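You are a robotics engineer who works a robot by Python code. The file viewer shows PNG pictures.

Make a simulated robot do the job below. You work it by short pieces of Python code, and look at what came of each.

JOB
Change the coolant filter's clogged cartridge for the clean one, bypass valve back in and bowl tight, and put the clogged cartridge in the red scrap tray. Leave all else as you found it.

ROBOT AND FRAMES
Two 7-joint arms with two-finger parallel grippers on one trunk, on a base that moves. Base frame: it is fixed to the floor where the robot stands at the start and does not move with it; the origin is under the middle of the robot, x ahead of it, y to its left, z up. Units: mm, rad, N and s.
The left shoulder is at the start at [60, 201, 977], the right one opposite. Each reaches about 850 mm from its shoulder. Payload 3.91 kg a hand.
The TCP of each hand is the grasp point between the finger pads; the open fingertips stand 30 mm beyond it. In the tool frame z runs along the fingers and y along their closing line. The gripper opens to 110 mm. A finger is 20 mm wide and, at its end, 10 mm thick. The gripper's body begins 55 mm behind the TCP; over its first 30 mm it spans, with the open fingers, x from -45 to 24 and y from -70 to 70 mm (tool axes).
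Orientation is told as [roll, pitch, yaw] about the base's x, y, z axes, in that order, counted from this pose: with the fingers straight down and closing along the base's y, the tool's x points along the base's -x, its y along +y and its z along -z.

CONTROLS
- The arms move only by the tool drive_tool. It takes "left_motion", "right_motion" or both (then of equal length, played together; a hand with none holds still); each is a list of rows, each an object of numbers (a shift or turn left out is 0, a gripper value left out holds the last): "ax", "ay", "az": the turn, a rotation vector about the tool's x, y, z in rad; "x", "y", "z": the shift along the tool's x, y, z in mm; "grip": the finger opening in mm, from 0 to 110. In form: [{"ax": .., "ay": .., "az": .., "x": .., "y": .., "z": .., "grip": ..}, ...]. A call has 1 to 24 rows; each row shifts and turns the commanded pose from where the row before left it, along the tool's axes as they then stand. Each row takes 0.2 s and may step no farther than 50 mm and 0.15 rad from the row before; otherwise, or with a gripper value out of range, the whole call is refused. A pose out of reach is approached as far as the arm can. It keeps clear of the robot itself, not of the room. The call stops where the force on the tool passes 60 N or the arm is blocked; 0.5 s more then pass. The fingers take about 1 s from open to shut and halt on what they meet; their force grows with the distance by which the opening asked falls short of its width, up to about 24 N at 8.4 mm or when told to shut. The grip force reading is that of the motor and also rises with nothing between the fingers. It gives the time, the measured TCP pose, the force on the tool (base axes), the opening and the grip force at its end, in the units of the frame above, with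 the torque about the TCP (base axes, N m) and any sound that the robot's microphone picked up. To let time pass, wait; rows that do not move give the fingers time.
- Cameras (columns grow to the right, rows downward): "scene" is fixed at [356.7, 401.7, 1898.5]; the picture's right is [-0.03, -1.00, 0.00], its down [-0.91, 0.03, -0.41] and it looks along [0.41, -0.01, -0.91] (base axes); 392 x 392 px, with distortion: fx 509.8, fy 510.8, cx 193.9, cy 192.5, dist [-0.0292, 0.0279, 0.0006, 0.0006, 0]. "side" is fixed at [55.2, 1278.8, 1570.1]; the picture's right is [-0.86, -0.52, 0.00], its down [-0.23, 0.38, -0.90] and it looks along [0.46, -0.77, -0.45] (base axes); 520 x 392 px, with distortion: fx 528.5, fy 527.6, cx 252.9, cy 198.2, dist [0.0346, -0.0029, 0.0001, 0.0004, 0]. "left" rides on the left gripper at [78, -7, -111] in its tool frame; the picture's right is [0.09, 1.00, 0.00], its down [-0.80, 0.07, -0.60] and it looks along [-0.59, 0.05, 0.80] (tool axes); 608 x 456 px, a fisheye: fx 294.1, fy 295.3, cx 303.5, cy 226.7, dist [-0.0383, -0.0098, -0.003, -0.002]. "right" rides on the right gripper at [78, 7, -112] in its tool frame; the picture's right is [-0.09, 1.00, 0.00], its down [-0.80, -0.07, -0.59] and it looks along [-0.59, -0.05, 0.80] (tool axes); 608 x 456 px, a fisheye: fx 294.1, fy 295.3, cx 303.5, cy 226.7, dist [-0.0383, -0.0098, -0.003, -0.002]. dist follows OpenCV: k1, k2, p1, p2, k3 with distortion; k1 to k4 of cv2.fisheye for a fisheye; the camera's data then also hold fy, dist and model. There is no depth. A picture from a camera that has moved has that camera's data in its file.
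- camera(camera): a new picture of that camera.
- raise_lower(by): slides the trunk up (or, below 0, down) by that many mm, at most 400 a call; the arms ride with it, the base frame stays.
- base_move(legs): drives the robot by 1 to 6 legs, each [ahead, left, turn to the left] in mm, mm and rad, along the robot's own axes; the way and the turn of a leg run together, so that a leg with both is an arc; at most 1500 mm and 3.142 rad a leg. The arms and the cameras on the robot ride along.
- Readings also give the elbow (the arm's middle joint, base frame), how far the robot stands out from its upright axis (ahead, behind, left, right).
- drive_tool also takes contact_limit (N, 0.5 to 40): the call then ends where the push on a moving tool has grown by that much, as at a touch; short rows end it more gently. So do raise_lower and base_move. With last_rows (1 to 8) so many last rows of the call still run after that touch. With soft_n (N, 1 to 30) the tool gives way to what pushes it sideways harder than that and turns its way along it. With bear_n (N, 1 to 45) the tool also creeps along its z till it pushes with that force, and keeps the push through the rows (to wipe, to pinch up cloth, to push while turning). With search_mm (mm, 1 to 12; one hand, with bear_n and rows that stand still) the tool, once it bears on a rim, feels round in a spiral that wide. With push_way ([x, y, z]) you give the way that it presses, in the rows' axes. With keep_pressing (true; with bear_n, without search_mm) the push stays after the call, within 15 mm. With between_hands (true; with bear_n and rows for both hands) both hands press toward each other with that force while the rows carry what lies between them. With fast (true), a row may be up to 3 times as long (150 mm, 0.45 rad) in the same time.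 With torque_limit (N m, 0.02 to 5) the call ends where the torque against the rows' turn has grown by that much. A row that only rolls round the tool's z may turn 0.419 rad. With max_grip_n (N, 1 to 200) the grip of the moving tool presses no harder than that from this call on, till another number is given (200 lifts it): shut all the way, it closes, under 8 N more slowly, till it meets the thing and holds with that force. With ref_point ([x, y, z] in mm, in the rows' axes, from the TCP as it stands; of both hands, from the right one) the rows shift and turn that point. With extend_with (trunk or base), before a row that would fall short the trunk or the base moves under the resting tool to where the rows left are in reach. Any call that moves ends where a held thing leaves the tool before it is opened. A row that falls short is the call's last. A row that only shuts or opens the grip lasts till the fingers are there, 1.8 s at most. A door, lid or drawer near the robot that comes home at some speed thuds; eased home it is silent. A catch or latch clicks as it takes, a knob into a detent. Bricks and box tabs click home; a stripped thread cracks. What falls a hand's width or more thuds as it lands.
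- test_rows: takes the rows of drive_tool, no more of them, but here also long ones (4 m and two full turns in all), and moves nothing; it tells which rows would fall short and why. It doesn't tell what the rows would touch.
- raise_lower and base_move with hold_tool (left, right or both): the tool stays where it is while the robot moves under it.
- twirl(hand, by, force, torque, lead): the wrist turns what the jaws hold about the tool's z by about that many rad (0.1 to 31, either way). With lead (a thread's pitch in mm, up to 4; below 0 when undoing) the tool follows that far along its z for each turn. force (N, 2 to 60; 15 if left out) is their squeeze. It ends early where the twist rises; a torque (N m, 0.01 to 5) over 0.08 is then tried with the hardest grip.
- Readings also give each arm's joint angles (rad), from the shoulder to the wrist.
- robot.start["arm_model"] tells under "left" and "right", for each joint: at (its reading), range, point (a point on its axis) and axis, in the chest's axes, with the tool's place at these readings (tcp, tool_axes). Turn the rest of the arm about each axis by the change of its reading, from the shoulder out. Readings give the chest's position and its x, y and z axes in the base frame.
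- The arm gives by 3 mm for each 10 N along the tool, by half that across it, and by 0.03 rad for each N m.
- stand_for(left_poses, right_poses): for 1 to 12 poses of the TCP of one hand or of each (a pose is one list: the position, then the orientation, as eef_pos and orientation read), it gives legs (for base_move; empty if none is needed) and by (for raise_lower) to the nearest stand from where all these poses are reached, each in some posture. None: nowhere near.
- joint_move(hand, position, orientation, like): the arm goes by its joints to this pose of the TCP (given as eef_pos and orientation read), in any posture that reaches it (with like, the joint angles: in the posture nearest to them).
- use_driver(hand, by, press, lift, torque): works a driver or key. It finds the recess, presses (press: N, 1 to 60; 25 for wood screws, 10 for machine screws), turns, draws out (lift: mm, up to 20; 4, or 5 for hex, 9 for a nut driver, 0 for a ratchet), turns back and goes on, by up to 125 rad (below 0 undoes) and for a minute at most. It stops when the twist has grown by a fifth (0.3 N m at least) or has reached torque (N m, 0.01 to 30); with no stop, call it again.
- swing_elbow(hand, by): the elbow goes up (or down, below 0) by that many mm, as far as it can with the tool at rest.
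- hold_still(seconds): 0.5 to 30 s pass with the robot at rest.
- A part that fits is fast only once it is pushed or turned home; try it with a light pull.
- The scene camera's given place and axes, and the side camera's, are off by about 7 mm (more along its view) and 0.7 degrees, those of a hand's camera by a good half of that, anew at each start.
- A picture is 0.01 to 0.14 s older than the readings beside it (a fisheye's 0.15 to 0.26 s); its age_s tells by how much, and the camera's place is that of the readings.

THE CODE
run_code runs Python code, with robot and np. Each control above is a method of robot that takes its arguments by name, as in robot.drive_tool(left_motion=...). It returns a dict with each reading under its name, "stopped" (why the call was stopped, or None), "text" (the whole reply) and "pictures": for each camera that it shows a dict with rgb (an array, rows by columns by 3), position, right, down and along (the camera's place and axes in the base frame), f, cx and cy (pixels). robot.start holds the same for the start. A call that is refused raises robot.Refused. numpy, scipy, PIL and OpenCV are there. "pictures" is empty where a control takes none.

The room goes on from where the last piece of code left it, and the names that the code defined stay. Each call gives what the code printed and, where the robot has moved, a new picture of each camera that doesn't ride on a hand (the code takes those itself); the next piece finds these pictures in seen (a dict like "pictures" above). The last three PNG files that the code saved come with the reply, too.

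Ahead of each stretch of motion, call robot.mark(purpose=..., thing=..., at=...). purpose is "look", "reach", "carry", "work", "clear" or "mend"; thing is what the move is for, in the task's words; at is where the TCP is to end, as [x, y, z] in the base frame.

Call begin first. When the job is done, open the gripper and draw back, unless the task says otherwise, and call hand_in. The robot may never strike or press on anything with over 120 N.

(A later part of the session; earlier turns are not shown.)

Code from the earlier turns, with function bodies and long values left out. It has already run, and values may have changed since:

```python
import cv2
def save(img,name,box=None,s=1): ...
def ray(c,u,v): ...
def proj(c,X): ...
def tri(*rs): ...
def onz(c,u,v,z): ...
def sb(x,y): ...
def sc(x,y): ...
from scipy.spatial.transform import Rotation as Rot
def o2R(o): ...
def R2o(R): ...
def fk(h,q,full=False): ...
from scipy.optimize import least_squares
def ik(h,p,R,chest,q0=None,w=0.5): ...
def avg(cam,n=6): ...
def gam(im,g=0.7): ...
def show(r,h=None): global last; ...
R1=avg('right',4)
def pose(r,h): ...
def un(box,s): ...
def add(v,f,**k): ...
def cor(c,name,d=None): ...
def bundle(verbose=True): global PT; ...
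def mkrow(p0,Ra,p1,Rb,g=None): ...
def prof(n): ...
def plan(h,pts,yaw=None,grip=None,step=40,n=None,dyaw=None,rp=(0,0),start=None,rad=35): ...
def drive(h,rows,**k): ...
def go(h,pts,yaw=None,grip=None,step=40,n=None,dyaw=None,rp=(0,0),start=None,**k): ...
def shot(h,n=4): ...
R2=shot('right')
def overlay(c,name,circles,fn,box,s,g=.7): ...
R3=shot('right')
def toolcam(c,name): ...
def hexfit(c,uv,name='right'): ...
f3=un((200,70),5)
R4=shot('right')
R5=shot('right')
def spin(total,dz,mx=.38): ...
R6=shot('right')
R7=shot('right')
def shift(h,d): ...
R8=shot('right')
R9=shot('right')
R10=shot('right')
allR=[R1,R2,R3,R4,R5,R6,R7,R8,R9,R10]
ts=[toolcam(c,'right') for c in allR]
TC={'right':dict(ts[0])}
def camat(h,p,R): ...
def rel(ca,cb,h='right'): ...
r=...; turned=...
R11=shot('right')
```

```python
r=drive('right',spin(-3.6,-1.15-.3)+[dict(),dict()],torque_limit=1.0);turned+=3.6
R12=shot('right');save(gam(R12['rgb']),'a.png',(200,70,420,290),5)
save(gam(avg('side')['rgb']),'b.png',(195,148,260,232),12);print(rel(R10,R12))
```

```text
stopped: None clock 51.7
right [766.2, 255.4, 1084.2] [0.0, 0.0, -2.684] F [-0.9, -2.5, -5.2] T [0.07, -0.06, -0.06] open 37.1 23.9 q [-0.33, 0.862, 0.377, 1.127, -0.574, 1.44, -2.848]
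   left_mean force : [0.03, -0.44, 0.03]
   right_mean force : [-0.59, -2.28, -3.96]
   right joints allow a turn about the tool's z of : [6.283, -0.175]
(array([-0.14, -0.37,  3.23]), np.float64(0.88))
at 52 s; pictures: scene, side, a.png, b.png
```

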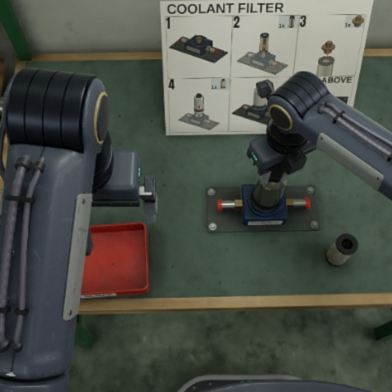

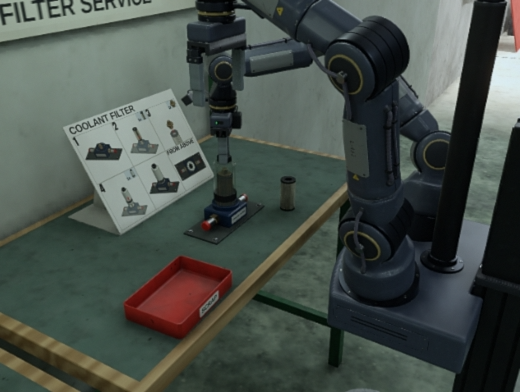

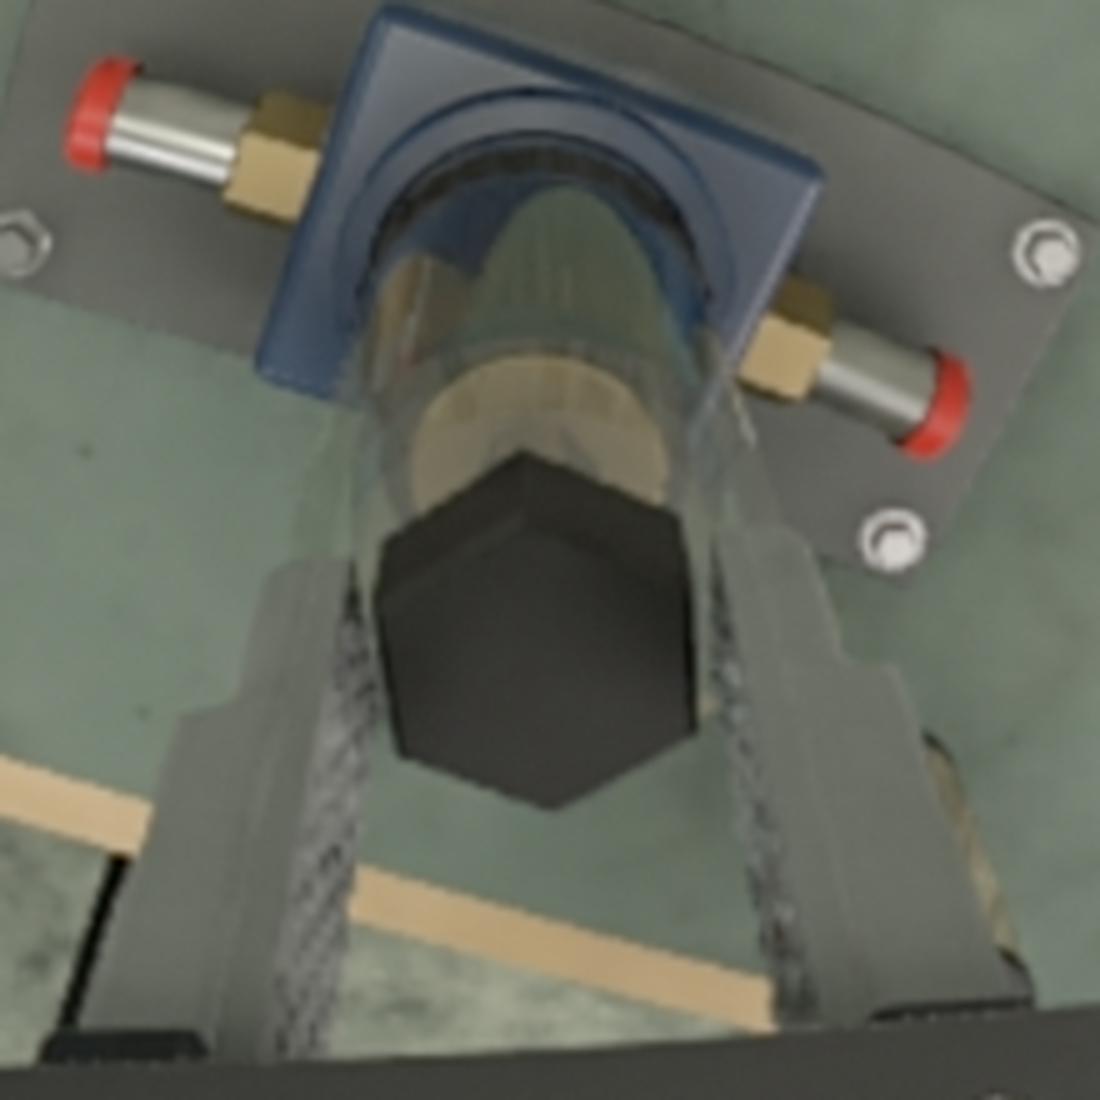

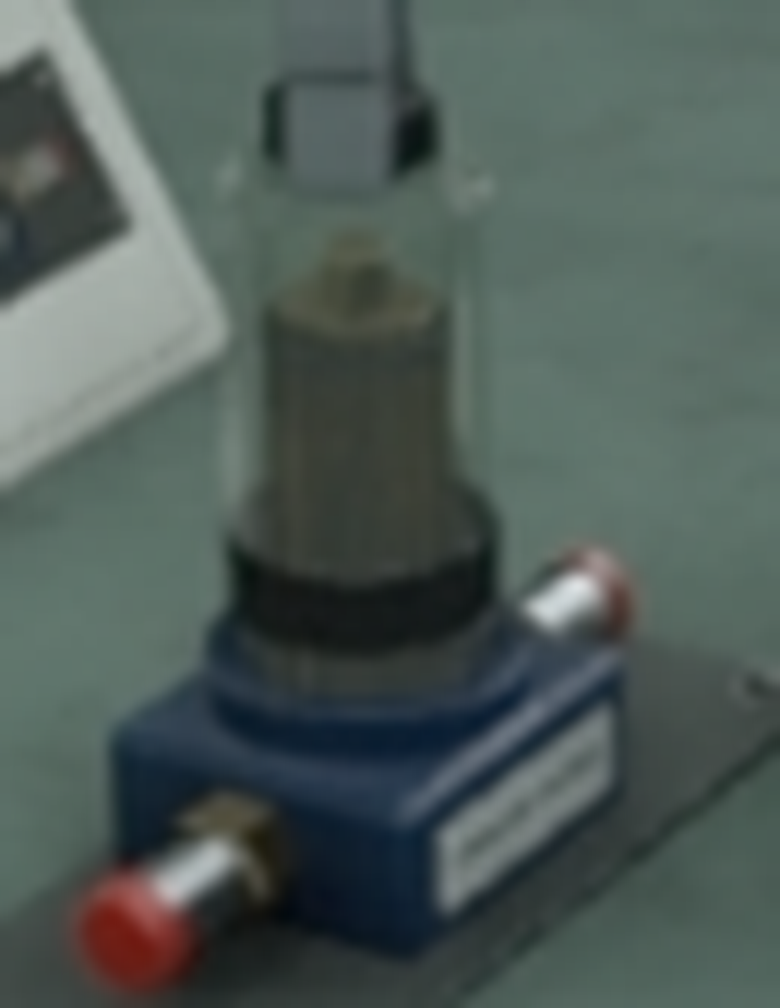

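```python
r=drive('right',[dict(z=-1),dict(z=-1),dict(),dict(),dict()],contact_limit=8)
```

```text
stopped: None clock 52.9
right [766.2, 255.5, 1084.2] [0.0, -0.002, -2.684] F [-0.8, -1.5, -8.6] T [0.04, -0.05, 0.02] open 37.1 24.1 q [-0.33, 0.86, 0.377, 1.127, -0.572, 1.44, -2.848]
   left_mean force : [0.34, 0.04, 0.28]
   right_mean force : [-0.67, -2.43, -8.58]
   right joints allow a turn about the tool's z of : [6.283, -0.175]
at 53 s; pictures: scene, side
```

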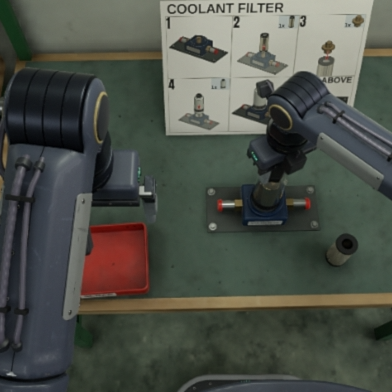

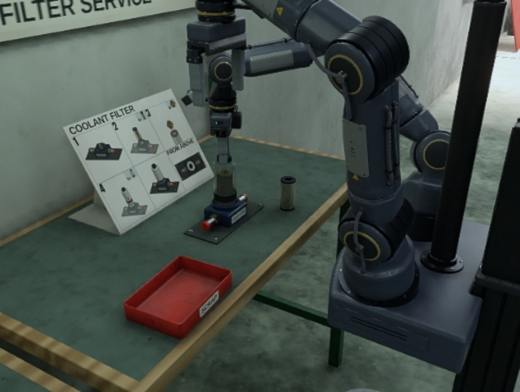

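```python
r=drive('right',[shift('right',[0,-.2,-3.0]),dict(grip=50)]+spin(2*np.pi,0,.41)+[dict(grip=0),dict(),dict()])
if r['stopped'] is None and r['right_grasp_force']>20:
    r=drive('right',spin(-2.68,-0.85-3.2)+[dict(),dict()],torque_limit=1.0);turned+=2.68
R13=shot('right');save(gam(R13['rgb']),'a.png',(200,70,420,290),5);print(rel(R11,R13),turned)
```

```text
stopped: None clock 58.8
right [766.6, 255.0, 1085.6] [0.001, -0.005, -2.684] F [-1.2, -0.3, -0.2] T [0.0, -0.04, 0.04] open 37.1 23.6 q [-0.958, 1.014, -0.944, 1.124, 0.429, 1.401, 2.857]
   left_mean force : [0.22, -0.15, 0.06]
   right_mean force : [-0.74, -1.35, 0.3]
   right joints allow a turn about the tool's z of : [0.349, -6.283]
stopped: None clock 61.1
right [763.6, 255.1, 1088.8] [0.002, 0.004, 0.003] F [0.6, 0.6, -1.6] T [0.0, 0.0, -0.03] open 37.1 23.6 q [-0.705, 0.852, -0.349, 1.127, -0.054, 1.349, 0.452]
   left_mean force : [0.22, -0.15, -0.39]
   right_mean force : [0.53, 0.48, -0.64]
   right joints allow a turn about the tool's z of : [2.967, -3.84]
(array([-3.26,  0.75,  4.99]), np.float64(0.45)) 27.216370614359175
at 61 s; pictures: scene, side, a.png
```

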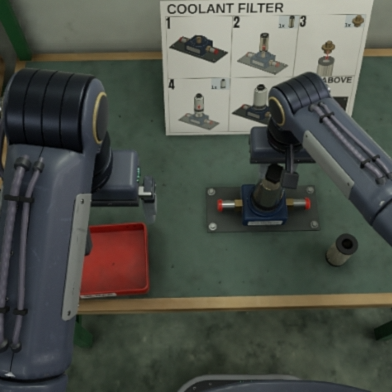

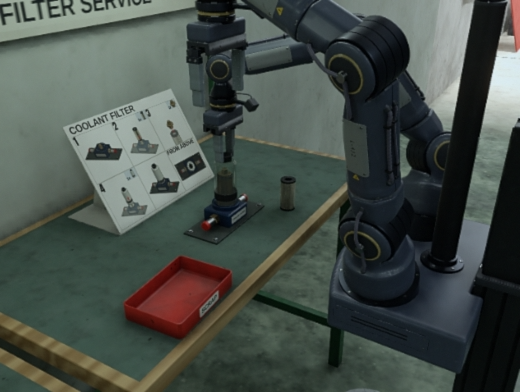

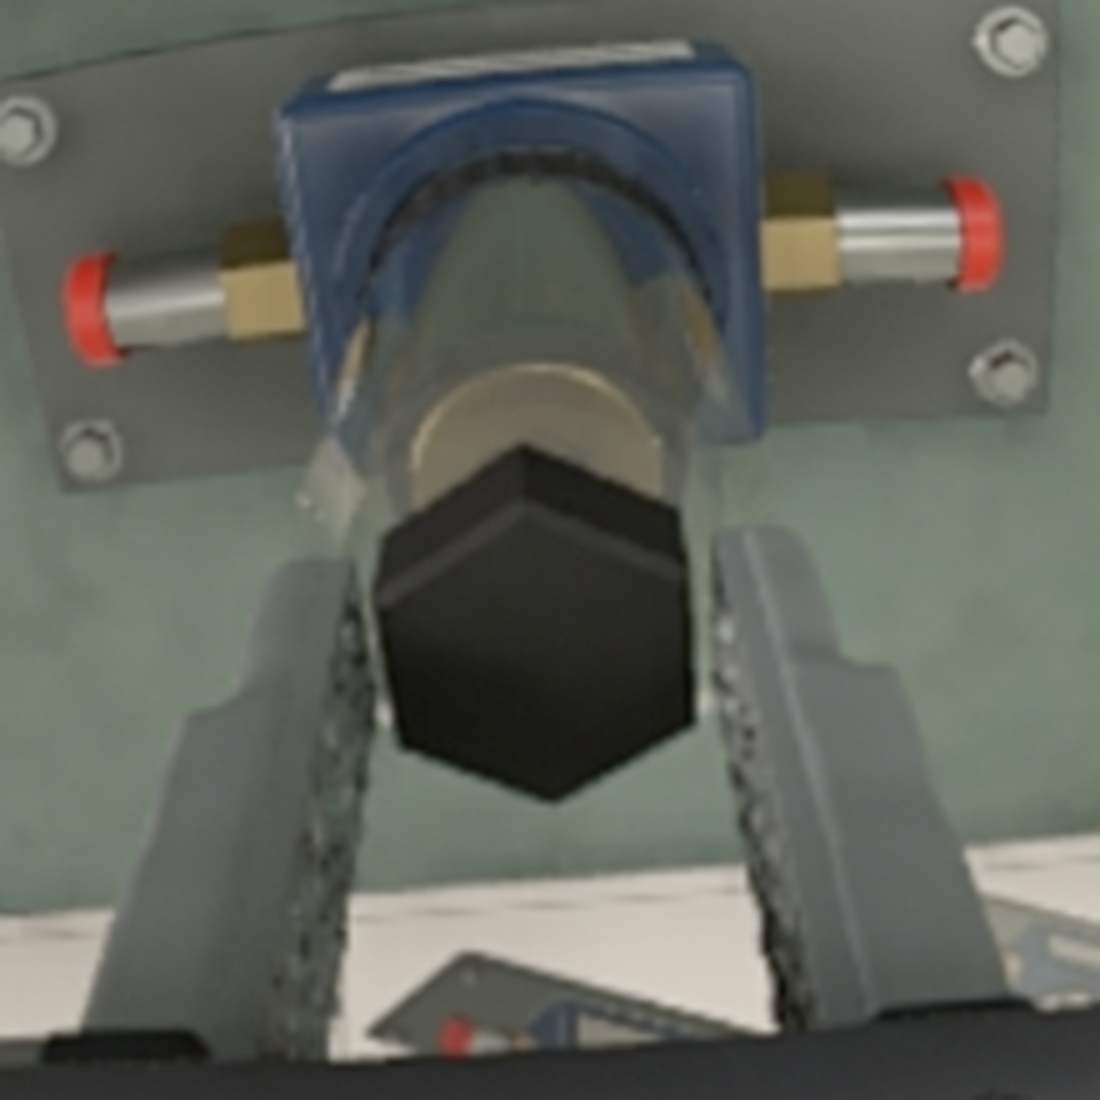

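```python
AX=np.array([765.8,254.8])
BP=np.array([790.,30.])
rows=plan('right',[[765,255,1110],[765.5,255,1225],[*BP,1185],[*BP,1048]],yaw=0,step=26)
print(len(rows),robot.test_rows(right_motion=rows)['text'])
p,R=pose(last,'right')
for w in rows:
    p=p+R@[w['x'],w['y'],w['z']];R=R@Rot.from_rotvec([w['ax'],w['ay'],w['az']]).as_matrix();print(p.round(),end='')
```

```text
21 every row is in reach
[ 764.  255. 1097.][ 765.  255. 1116.][ 765.  255. 1141.][ 765.  255. 1166.][ 765.  255. 1190.][ 766.  248. 1213.][ 769.  225. 1219.][ 771.  200. 1215.][ 774.  176. 1211.][ 777.  152. 1207.][ 779.  127. 1202.][ 782.  103. 1198.][ 785.   79. 1194.][ 787.   55. 1188.][ 789.   36. 1173.][ 790.   30. 1150.][ 790.   30. 1125.][ 790.   30. 1100.][ 790.   30. 1075.][ 790.   30. 1056.][ 790.   30. 1048.]
at 61 s; pictures: scene, side
```

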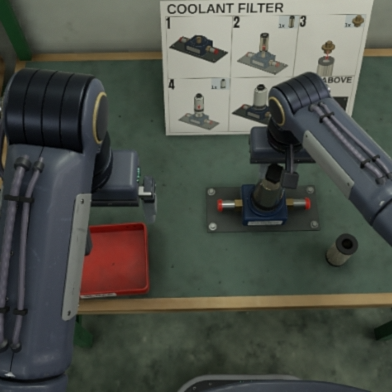

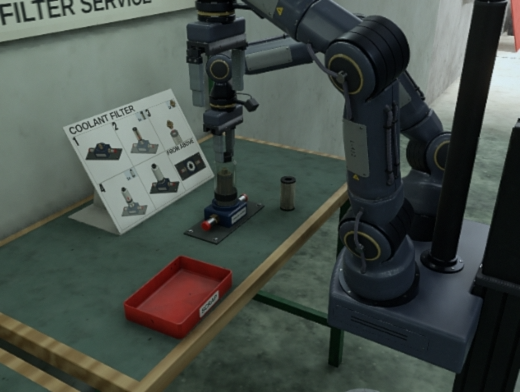

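```python
robot.mark(purpose='carry',thing='filter bowl',at=[*BP,1030])
r=drive('right',rows)
R14=shot('right');save(gam(R14['rgb']),'a.png',(200,70,420,290),5)
D1=avg('side');S1=avg('scene')
x,y=AX;p=last['right_eef_pos']
overlay(D1,'side',[(x,y,1036,7),(x,y,1016,20),(p[0],p[1],p[2]-149,28)],'b.png',(195,138,305,232),10)
save(gam(S1['rgb']),'c.png',(235,155,305,230),14)
```

```text
stopped: None clock 66.5
right [791.6, 29.1, 1047.2] [-0.002, -0.007, -0.009] F [-0.2, 0.5, -1.2] T [0.02, 0.02, -0.02] open 37.1 23.7 q [-0.351, 0.691, -0.44, 1.3, -0.08, 1.194, 0.033]
   right joints allow a turn about the tool's z of : [3.665, -3.316]
at 66 s; pictures: scene, side, a.png, b.png, c.png
```

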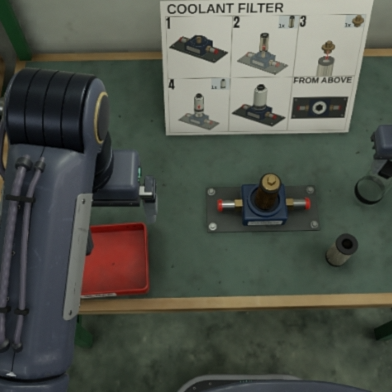

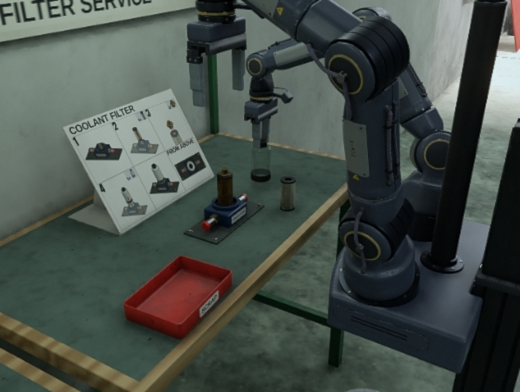

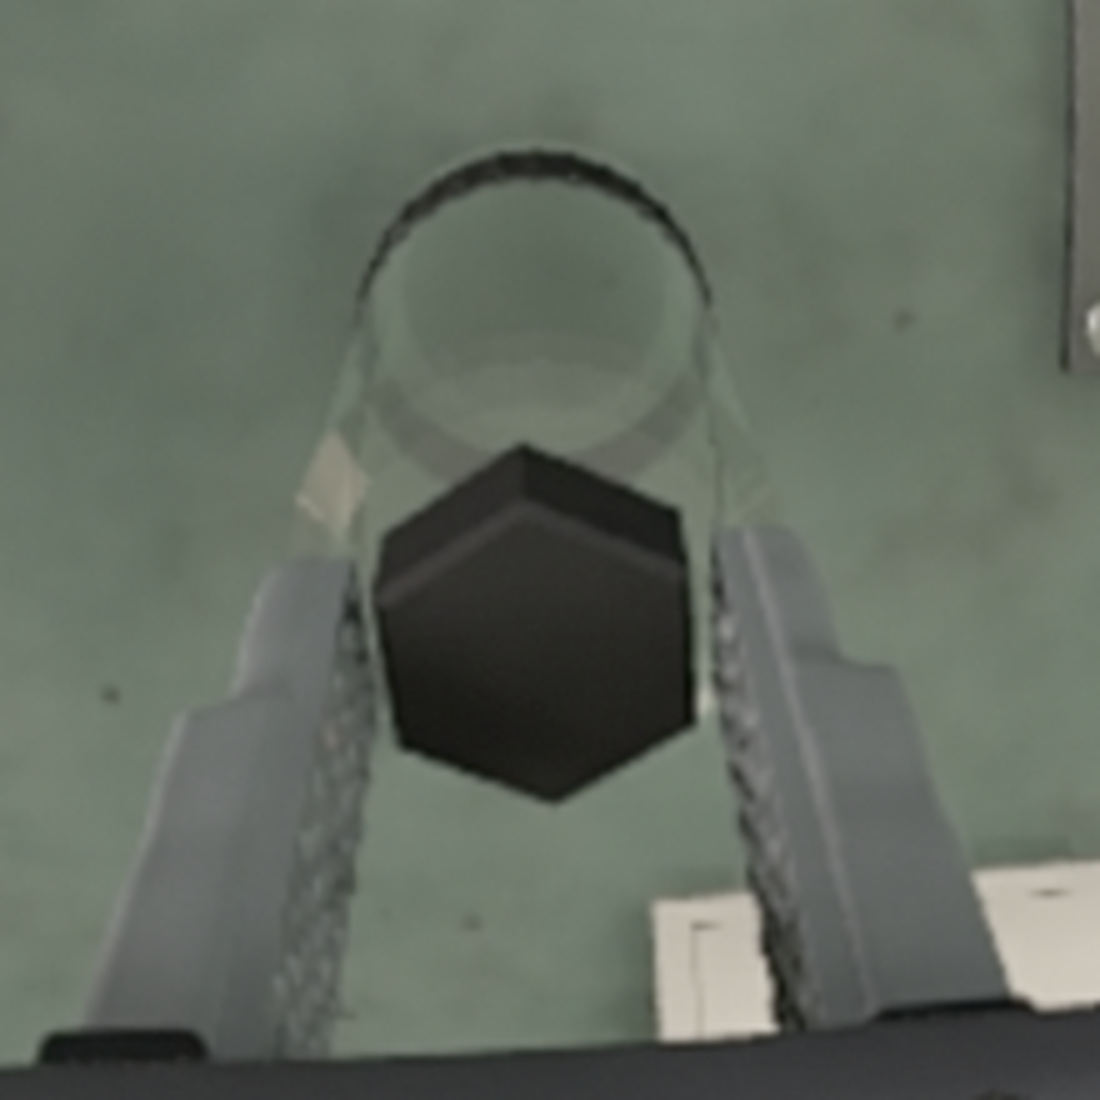

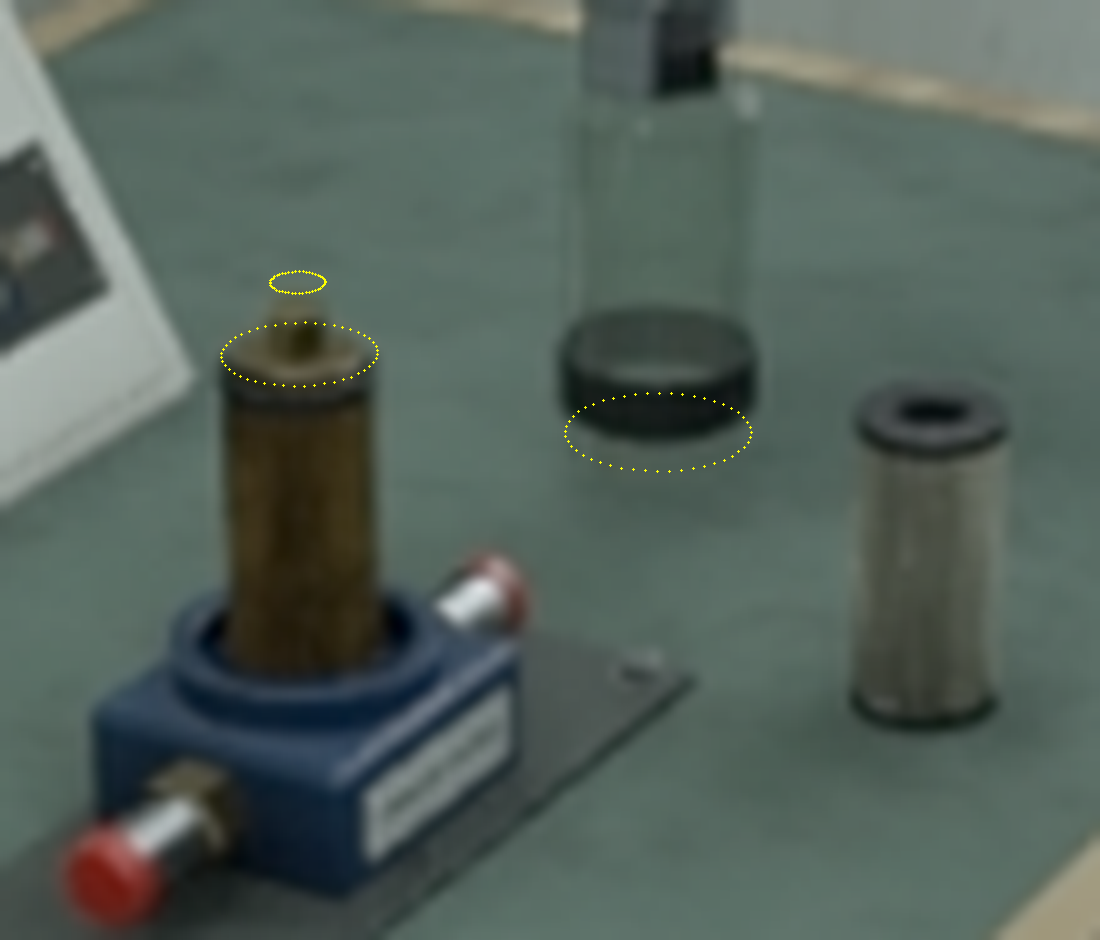

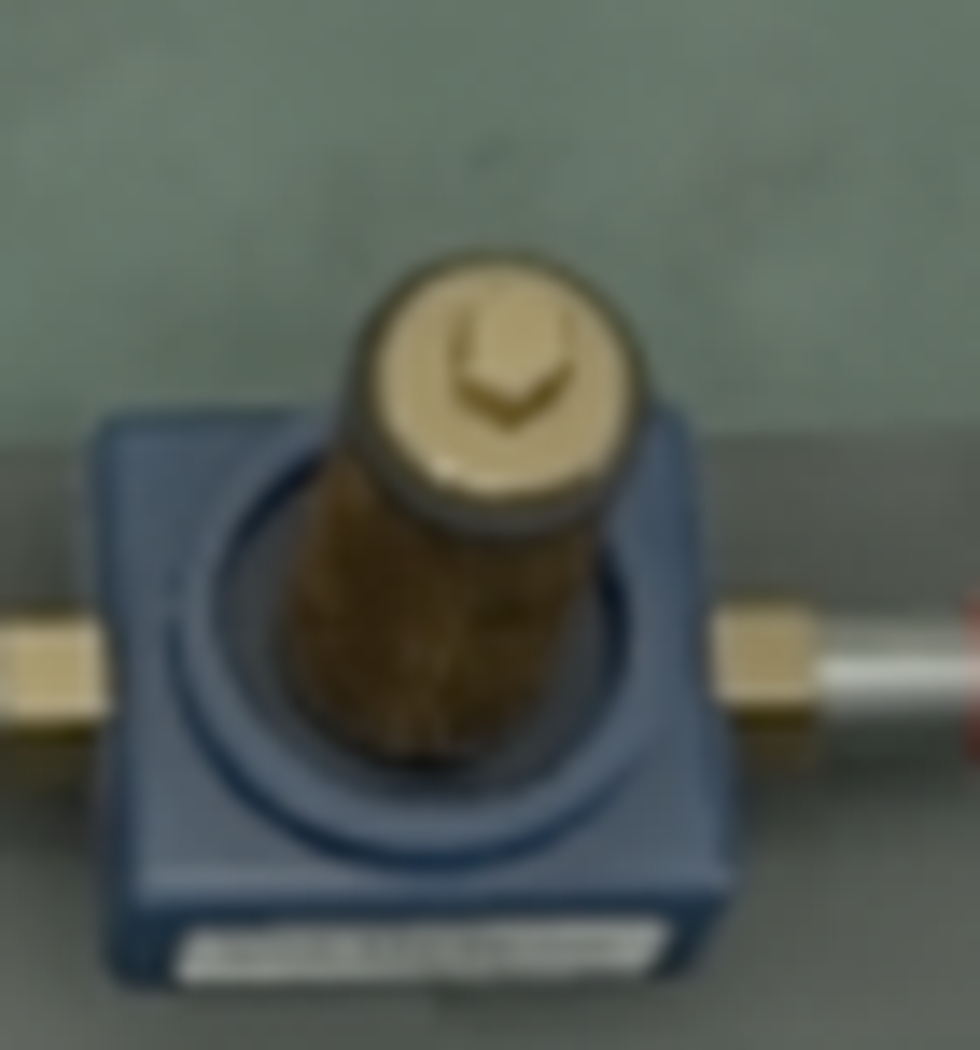

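```python
r=go('right',[791.6,29.1,1024],yaw=-0.005,step=3,contact_limit=3)
```

```text
stopped: stopped in row 9 (right hand): the force on the tool changed by as much as was asked; the commanded pose now lies on the row's line, as far along as the tool got clock 68.8
right [792.2, 30.9, 1032.1] [-0.002, 0.008, 0.001] F [1.6, -0.1, -0.1] T [-0.04, 0.0, 0.02] open 37.1 23.6 q [-0.34, 0.717, -0.433, 1.309, -0.079, 1.171, 0.026]
   right joints allow a turn about the tool's z of : [3.665, -3.316]
   stopped in row 9 (right hand) : the force on the tool changed by as much as was asked; the commanded pose now lies on the row's line, as far along as the tool got
at 69 s; pictures: scene, side
```

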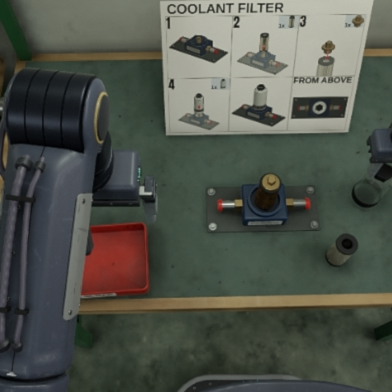

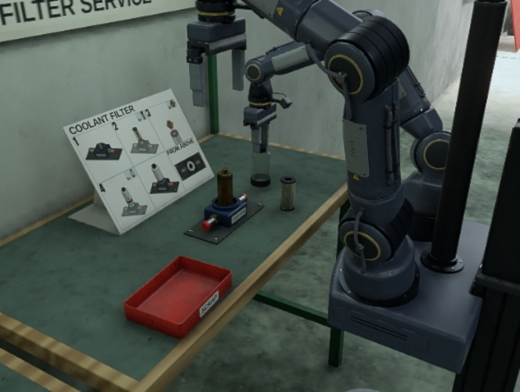

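```python
BOWL=np.array(last['right_eef_pos']);R15=shot('right')
robot.mark(purpose='clear',thing='filter bowl',at=[BOWL[0],BOWL[1],1080])
r=drive('right',[dict(grip=56)])
R16=shot('right')
robot.mark(purpose='reach',thing='bypass valve',at=[*AX,1049])
rows=plan('right',[[BOWL[0],BOWL[1],1105],[*AX,1110],[*AX,1078]],yaw=0.01,step=32,start=(last['right_eef_pos'],[0,.003,0]))
for w in rows[5:]: w['grip']=34
r=drive('right',rows)
R17=shot('right');save(gam(R16['rgb']),'a.png',(200,70,420,290),4)
x,y=AX
overlay(R17,'right',[(x,y,1031,8),(x,y,1017,17),(x,y,938,36)],'b.png',(230,70,390,230),7)
```

```text
stopped: None clock 69.5
right [792.3, 30.8, 1032.4] [-0.002, 0.008, 0.001] F [-0.6, 0.4, 0.5] T [-0.02, 0.01, 0.03] open 56.2 0.0 q [-0.339, 0.717, -0.433, 1.307, -0.079, 1.173, 0.026]
   left_mean force : [-0.21, 0.31, -0.01]
   right_mean force : [0.16, 0.21, -0.02]
   right joints allow a turn about the tool's z of : [3.665, -3.316]
stopped: None clock 72.7
right [764.2, 253.3, 1076.4] [0.003, -0.001, 0.008] F [-0.5, 0.0, 0.4] T [-0.02, 0.01, -0.01] open 34.2 0.0 q [-0.698, 0.853, -0.344, 1.159, -0.058, 1.311, 0.449]
   right joints allow a turn about the tool's z of : [2.967, -3.84]
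at 73 s; pictures: scene, side, a.png, b.png
```

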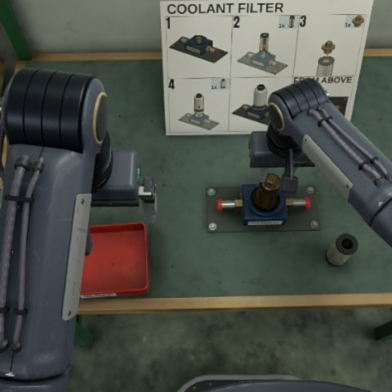

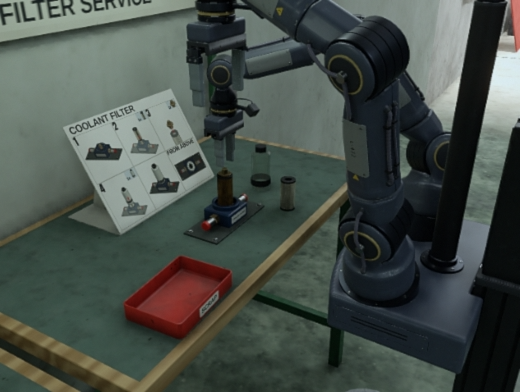

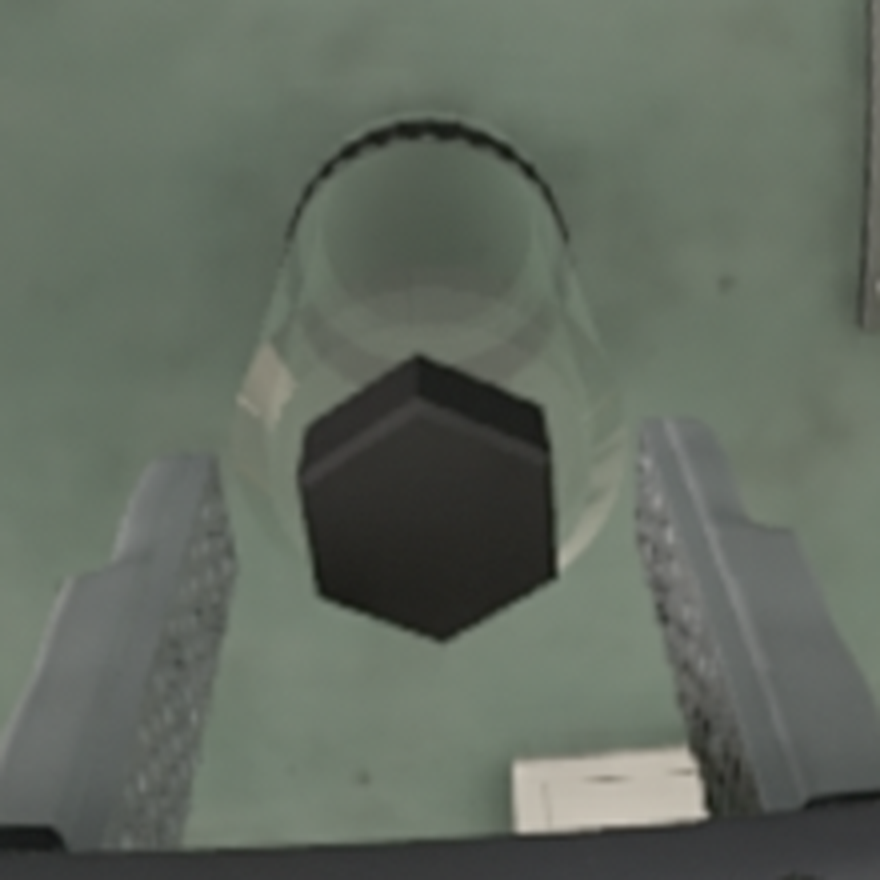

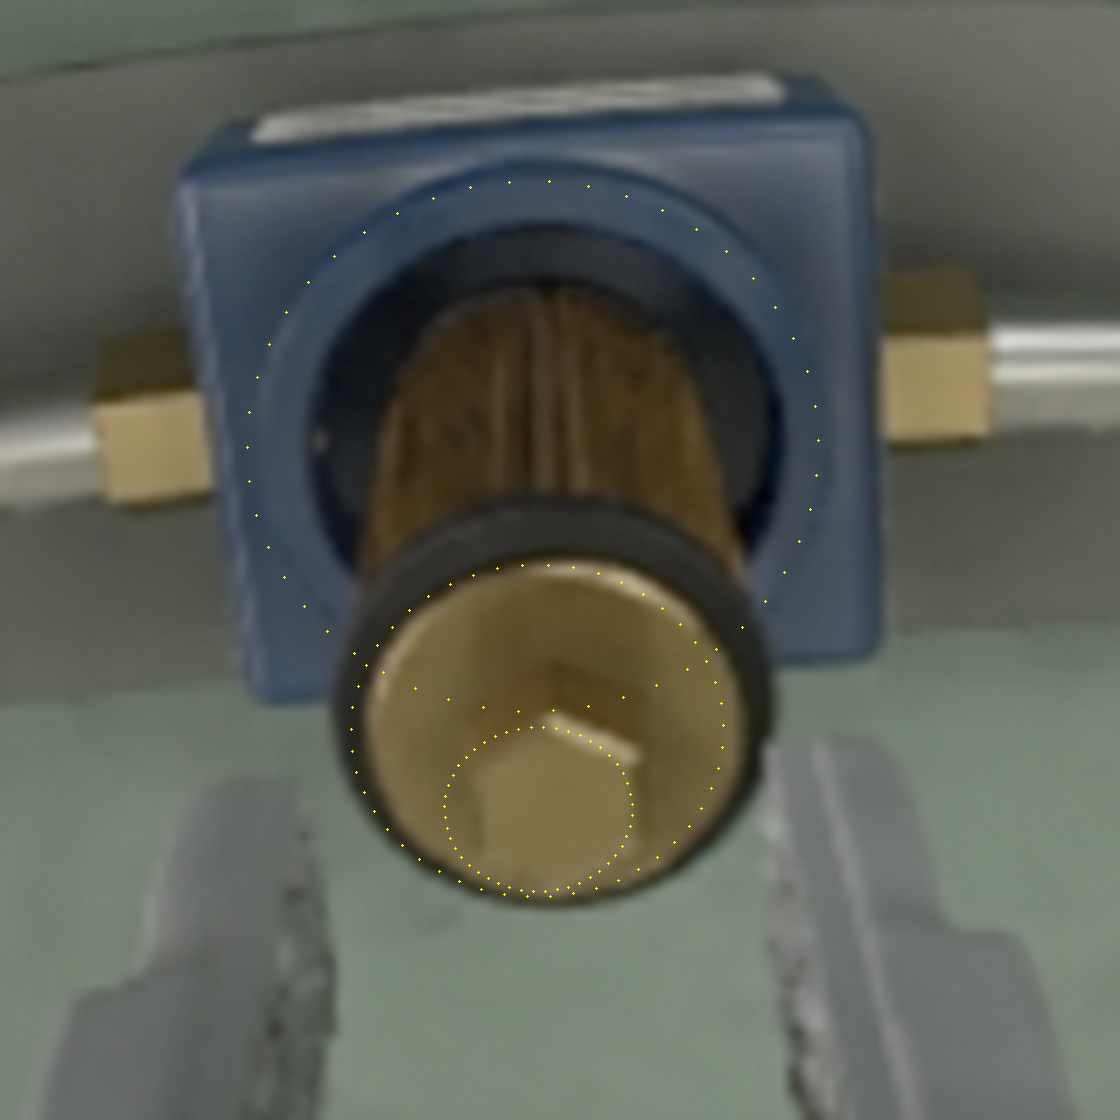

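```python
def circfit(h,uv,z):
    Q=np.array([ (lambda o,d:o+d*(z-o[2])/d[2])(*ray(TC[h],*p)) for p in uv])[:,:2]
    s=least_squares(lambda x:np.hypot(*(Q-x[:2]).T)-x[2],[0,0,10]);return s.x.round(2),np.abs(s.fun).max().round(2)
f=un((230,70),7)
print('flange',circfit('right',[f(*p) for p in [(368,725),(742,725),(555,562),(555,893),(420,612),(690,612)]],59.5))
print('cap',circfit('right',[f(*p) for p in [(333,720),(775,710),(555,909),(400,855),(715,848)]],62.5))
print('collar',circfit('right',[f(*p) for p in [(308,445),(785,430),(540,222),(372,290),(715,283)]],138.5))
for z in (44,46,48): print(z,[onz(TC['right'],*f(*p),z) for p in [(553,722),(640,758),(478,765),(483,850),(638,842)]])
print(onz(TC['right'],*f(553,660),59.5))
# bowl hex in the grip, for the zero of the tool axis
t=TC['right']
def hexfit2(uv):
    uv=np.array(uv)
    def ff(x):
        a=x[3]+np.arange(6)*np.pi/3
        return (proj(t,np.c_[x[0]+18.475*np.cos(a),x[1]+18.475*np.sin(a),x[2]+0*a])-uv).ravel()
    s=least_squares(ff,[0,0,20,0]);return s.x.round(3),np.abs(s.fun).max().round(2)
print(hexfit2([f3(*p) for p in [(525,515),(692,586),(696,739),(550,820),(395,758),(378,610)]]))
```

```text
flange (array([-2.28,  0.88, 17.05]), np.float64(0.11))
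cap (array([-2.43,  0.84, 20.53]), np.float64(0.07))
collar (array([-1.48,  1.  , 30.08]), np.float64(0.19))
44 [array([ 6.6,  1.2, 44. ]), array([ 2.6,  8.2, 44. ]), array([ 3.1, -5.3, 44. ]), array([-5.1, -5.7, 44. ]), array([-5.4,  7.5, 44. ])]
46 [array([ 5.6,  1.2, 46. ]), array([ 1.6,  8.2, 46. ]), array([ 2.1, -5.5, 46. ]), array([-6.2, -5.9, 46. ]), array([-6.6,  7.6, 46. ])]
48 [array([ 4.6,  1.1, 48. ]), array([ 0.5,  8.3, 48. ]), array([ 1. , -5.6, 48. ]), array([-7.4, -6. , 48. ]), array([-7.7,  7.6, 48. ])]
[ 5.1  1.3 59.5]
(array([ 7.040e-01, -1.000e-01,  1.882e+01,  9.000e-03]), np.float64(0.78))
at 73 s; pictures: none, as the robot has not moved
```

```python
def line(d,n,**k): return [dict(x=float(d[0]*w),y=float(d[1]*w),z=float(d[2]*w),**k) for w in np.diff(np.r_[0,prof(n)])]
r=drive('right',line([-2.9,.9,27],4),contact_limit=5)
R18=shot('right');save(gam(R18['rgb']),'a.png',(230,90,390,250),7)
```

```text
stopped: None clock 74.2
right [767.7, 253.8, 1050.9] [0.003, -0.001, 0.008] F [0.1, 0.0, 0.3] T [0.01, 0.01, -0.03] open 34.2 0.0 q [-0.681, 0.885, -0.34, 1.187, -0.056, 1.25, 0.445]
   right joints allow a turn about the tool's z of : [3.142, -3.84]
at 74 s; pictures: scene, side, a.png
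```

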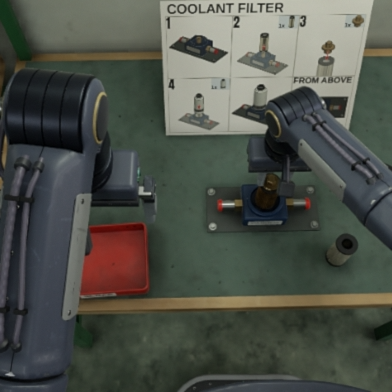

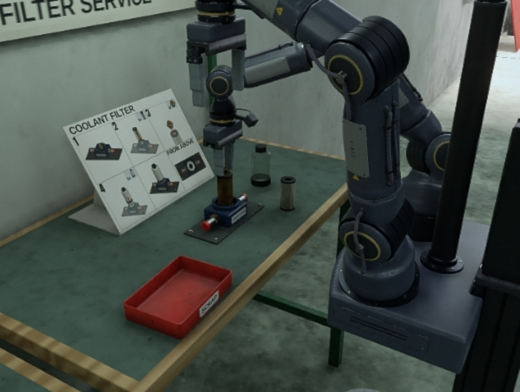

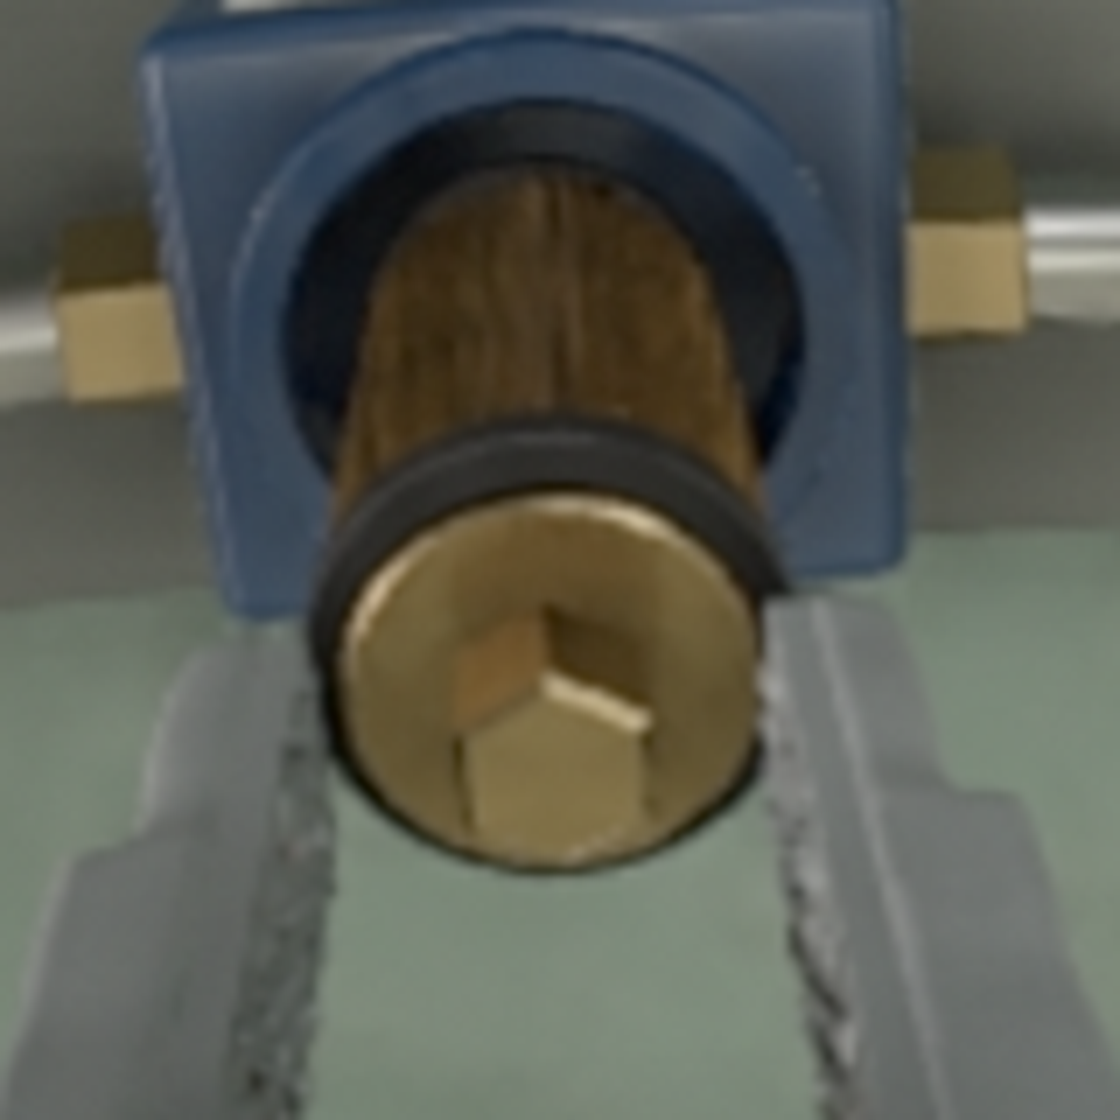

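```python
f=un((230,90),7)
for z in (31,33,35): print(z,circfit('right',[f(*p) for p in [(339,680),(764,665),(555,492),(555,868),(400,550),(710,548)]],z))
r=drive('right',[dict(y=.5,z=1.0,grip=24),dict(grip=0),dict(),dict()])
VALVE=np.array(last['right_eef_pos']);VO=np.array(last['right_orientation']);R19=shot('right')
robot.mark(purpose='work',thing='bypass valve (pull out)',at=[*AX,1080])
if 10<r['right_opening']<18:
    r=drive('right',line([0,0,-24],7)+[dict(),dict()],contact_limit=18)
R20=shot('right');save(gam(R19['rgb']),'a.png',(230,90,390,250),5);save(gam(R20['rgb']),'b.png',(230,90,390,250),5)
save(gam(avg('side')['rgb']),'c.png',(195,148,260,232),12)
```

```text
31 (array([ 3.71,  0.85, 16.73]), np.float64(0.21))
33 (array([ 2.59,  0.78, 16.97]), np.float64(0.22))
35 (array([ 1.47,  0.72, 17.21]), np.float64(0.22))
stopped: None clock 75.5
right [766.9, 254.3, 1049.2] [0.001, -0.001, 0.008] F [0.1, -0.2, 2.2] T [0.01, -0.02, -0.01] open 15.9 23.6 q [-0.682, 0.887, -0.339, 1.189, -0.056, 1.248, 0.447]
   left_mean force : [-0.24, 0.04, 0.08]
   right_mean force : [-0.47, -0.56, 1.87]
   right joints allow a turn about the tool's z of : [3.142, -3.84]
stopped: None clock 77.5
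right [767.3, 255.5, 1074.6] [0.003, -0.001, 0.008] F [-0.9, 1.0, -0.6] T [0.04, 0.01, -0.01] open 15.9 23.5 q [-0.691, 0.866, -0.339, 1.143, -0.059, 1.314, 0.449]
   left_mean force : [-0.29, 0.07, -0.1]
   right_mean force : [0.36, 0.24, -0.25]
   right joints allow a turn about the tool's z of : [2.967, -3.84]
at 78 s; pictures: scene, side, a.png, b.png, c.png
```

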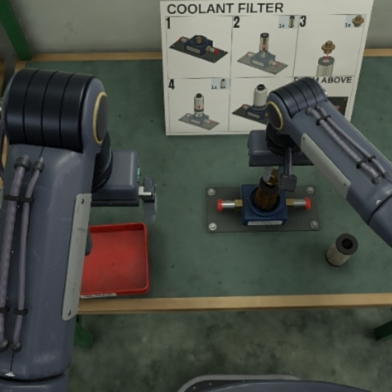

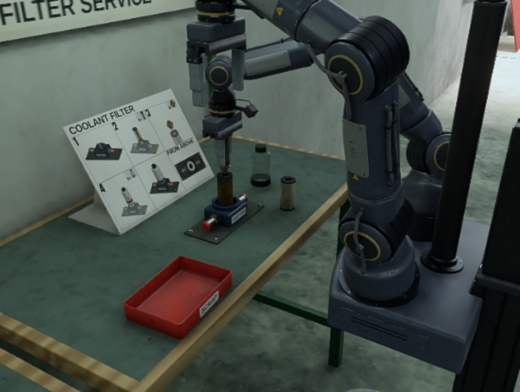

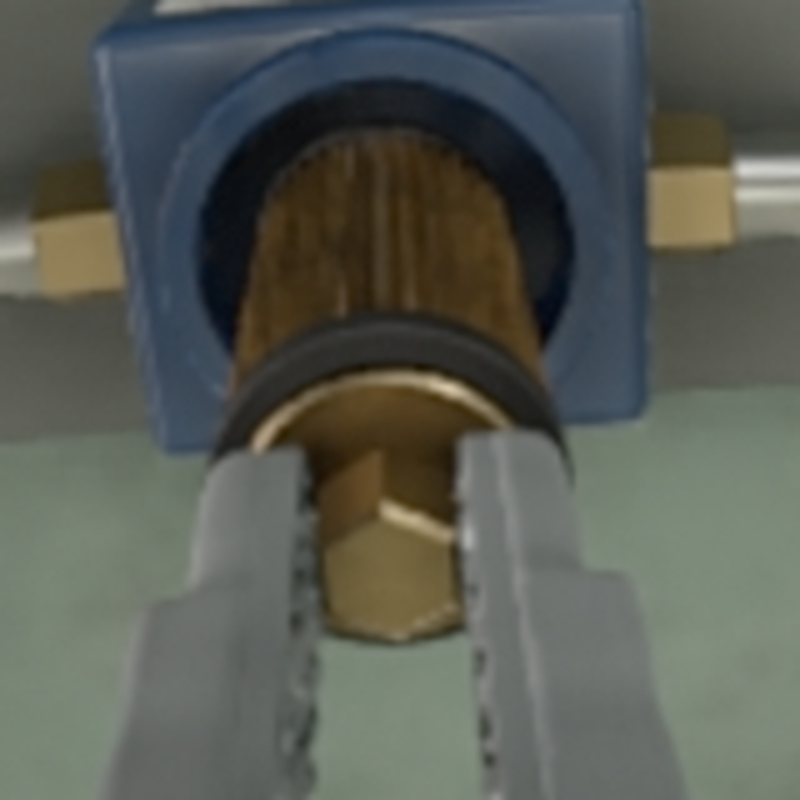

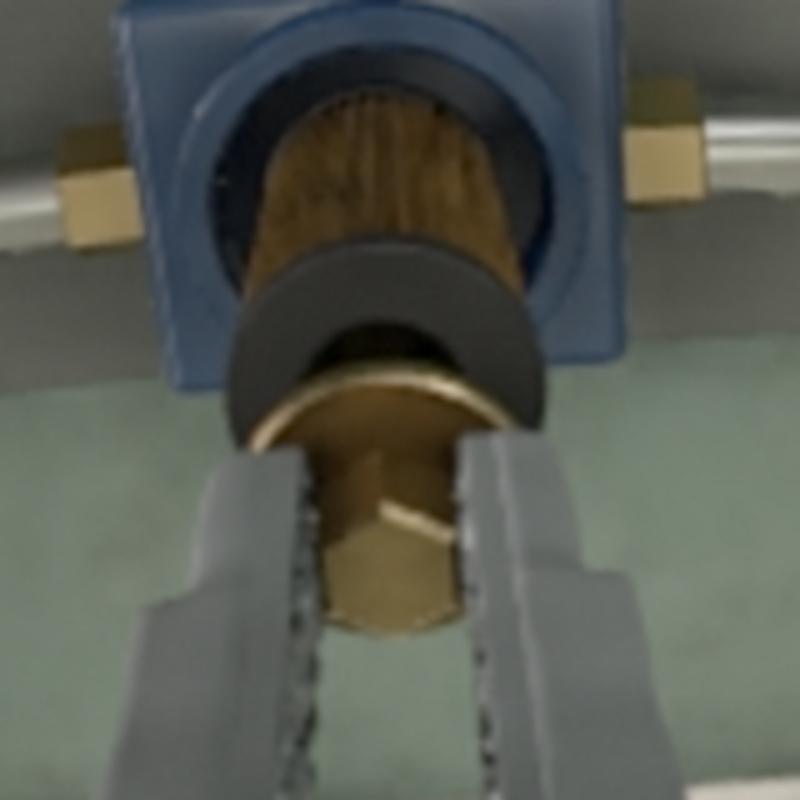

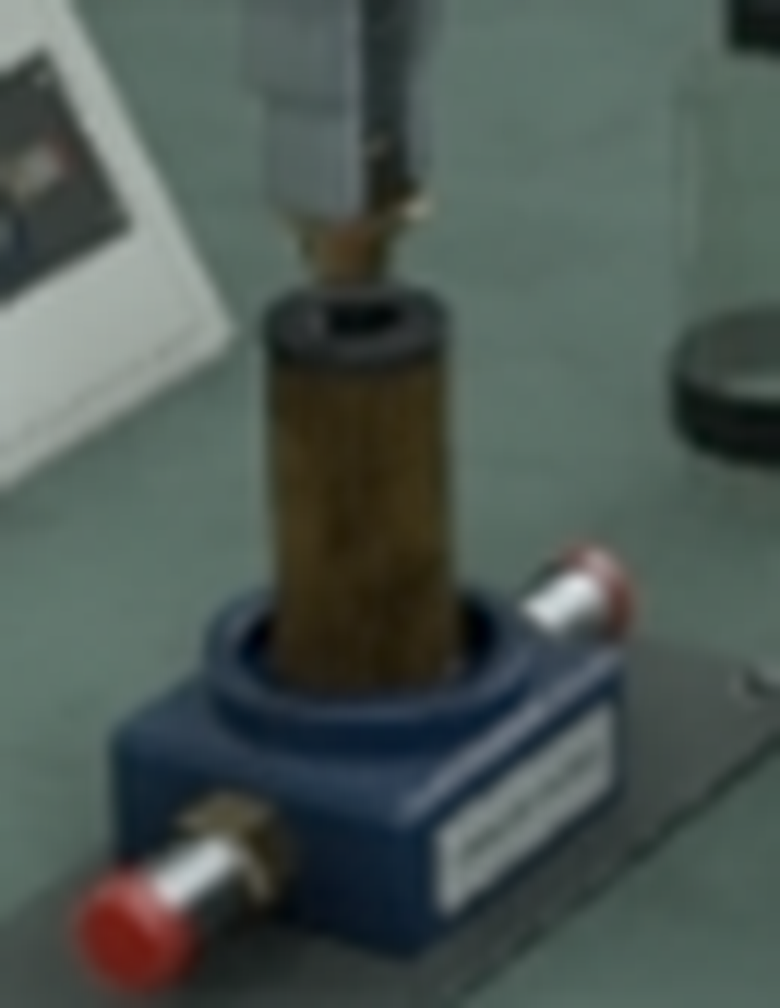

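```python
def both(l,rr,**k):
    r=robot.drive_tool(left_motion=l,right_motion=rr,**k);show(r);return r
WAIT=[730,-140,1140]
rr=plan('right',[[767,255,1125],WAIT],yaw=0.008,step=36,n=16)
ll=plan('left',[[*AX,1130],[*AX,1070]],yaw=0,grip=64,step=36,n=16)
print(len(rr),len(ll),robot.test_rows(left_motion=ll,right_motion=rr)['text'])
robot.mark(purpose='reach',thing='clogged cartridge (right hand holds the bypass valve aside)',at=[*AX,1010])
r=both(ll,rr)
L3=shot('left');save(gam(L3['rgb']),'a.png',None,2);save(gam(L3['rgb']),'b.png',(200,60,440,240),5)
```

```text
16 16 every row is in reach
stopped: None clock 81.8
left [763.7, 255.1, 1072.6] [0.003, 0.002, 0.0] F [-0.3, 0.1, -0.1] T [0.0, -0.01, 0.03] open 64.0 0.0 q [-0.342, 0.796, 0.236, 1.223, -0.483, 1.353, 0.691]
right [731.4, -139.8, 1138.3] [-0.002, 0.001, 0.008] F [-0.3, 0.7, -0.8] T [0.03, 0.01, -0.01] open 15.9 23.8 q [-0.138, 0.433, -0.496, 1.227, -0.138, 1.419, -0.312]
   left joints allow a turn about the tool's z of : [4.014, -3.142]
   right joints allow a turn about the tool's z of : [4.014, -2.793]
at 82 s; pictures: scene, side, a.png, b.png
```

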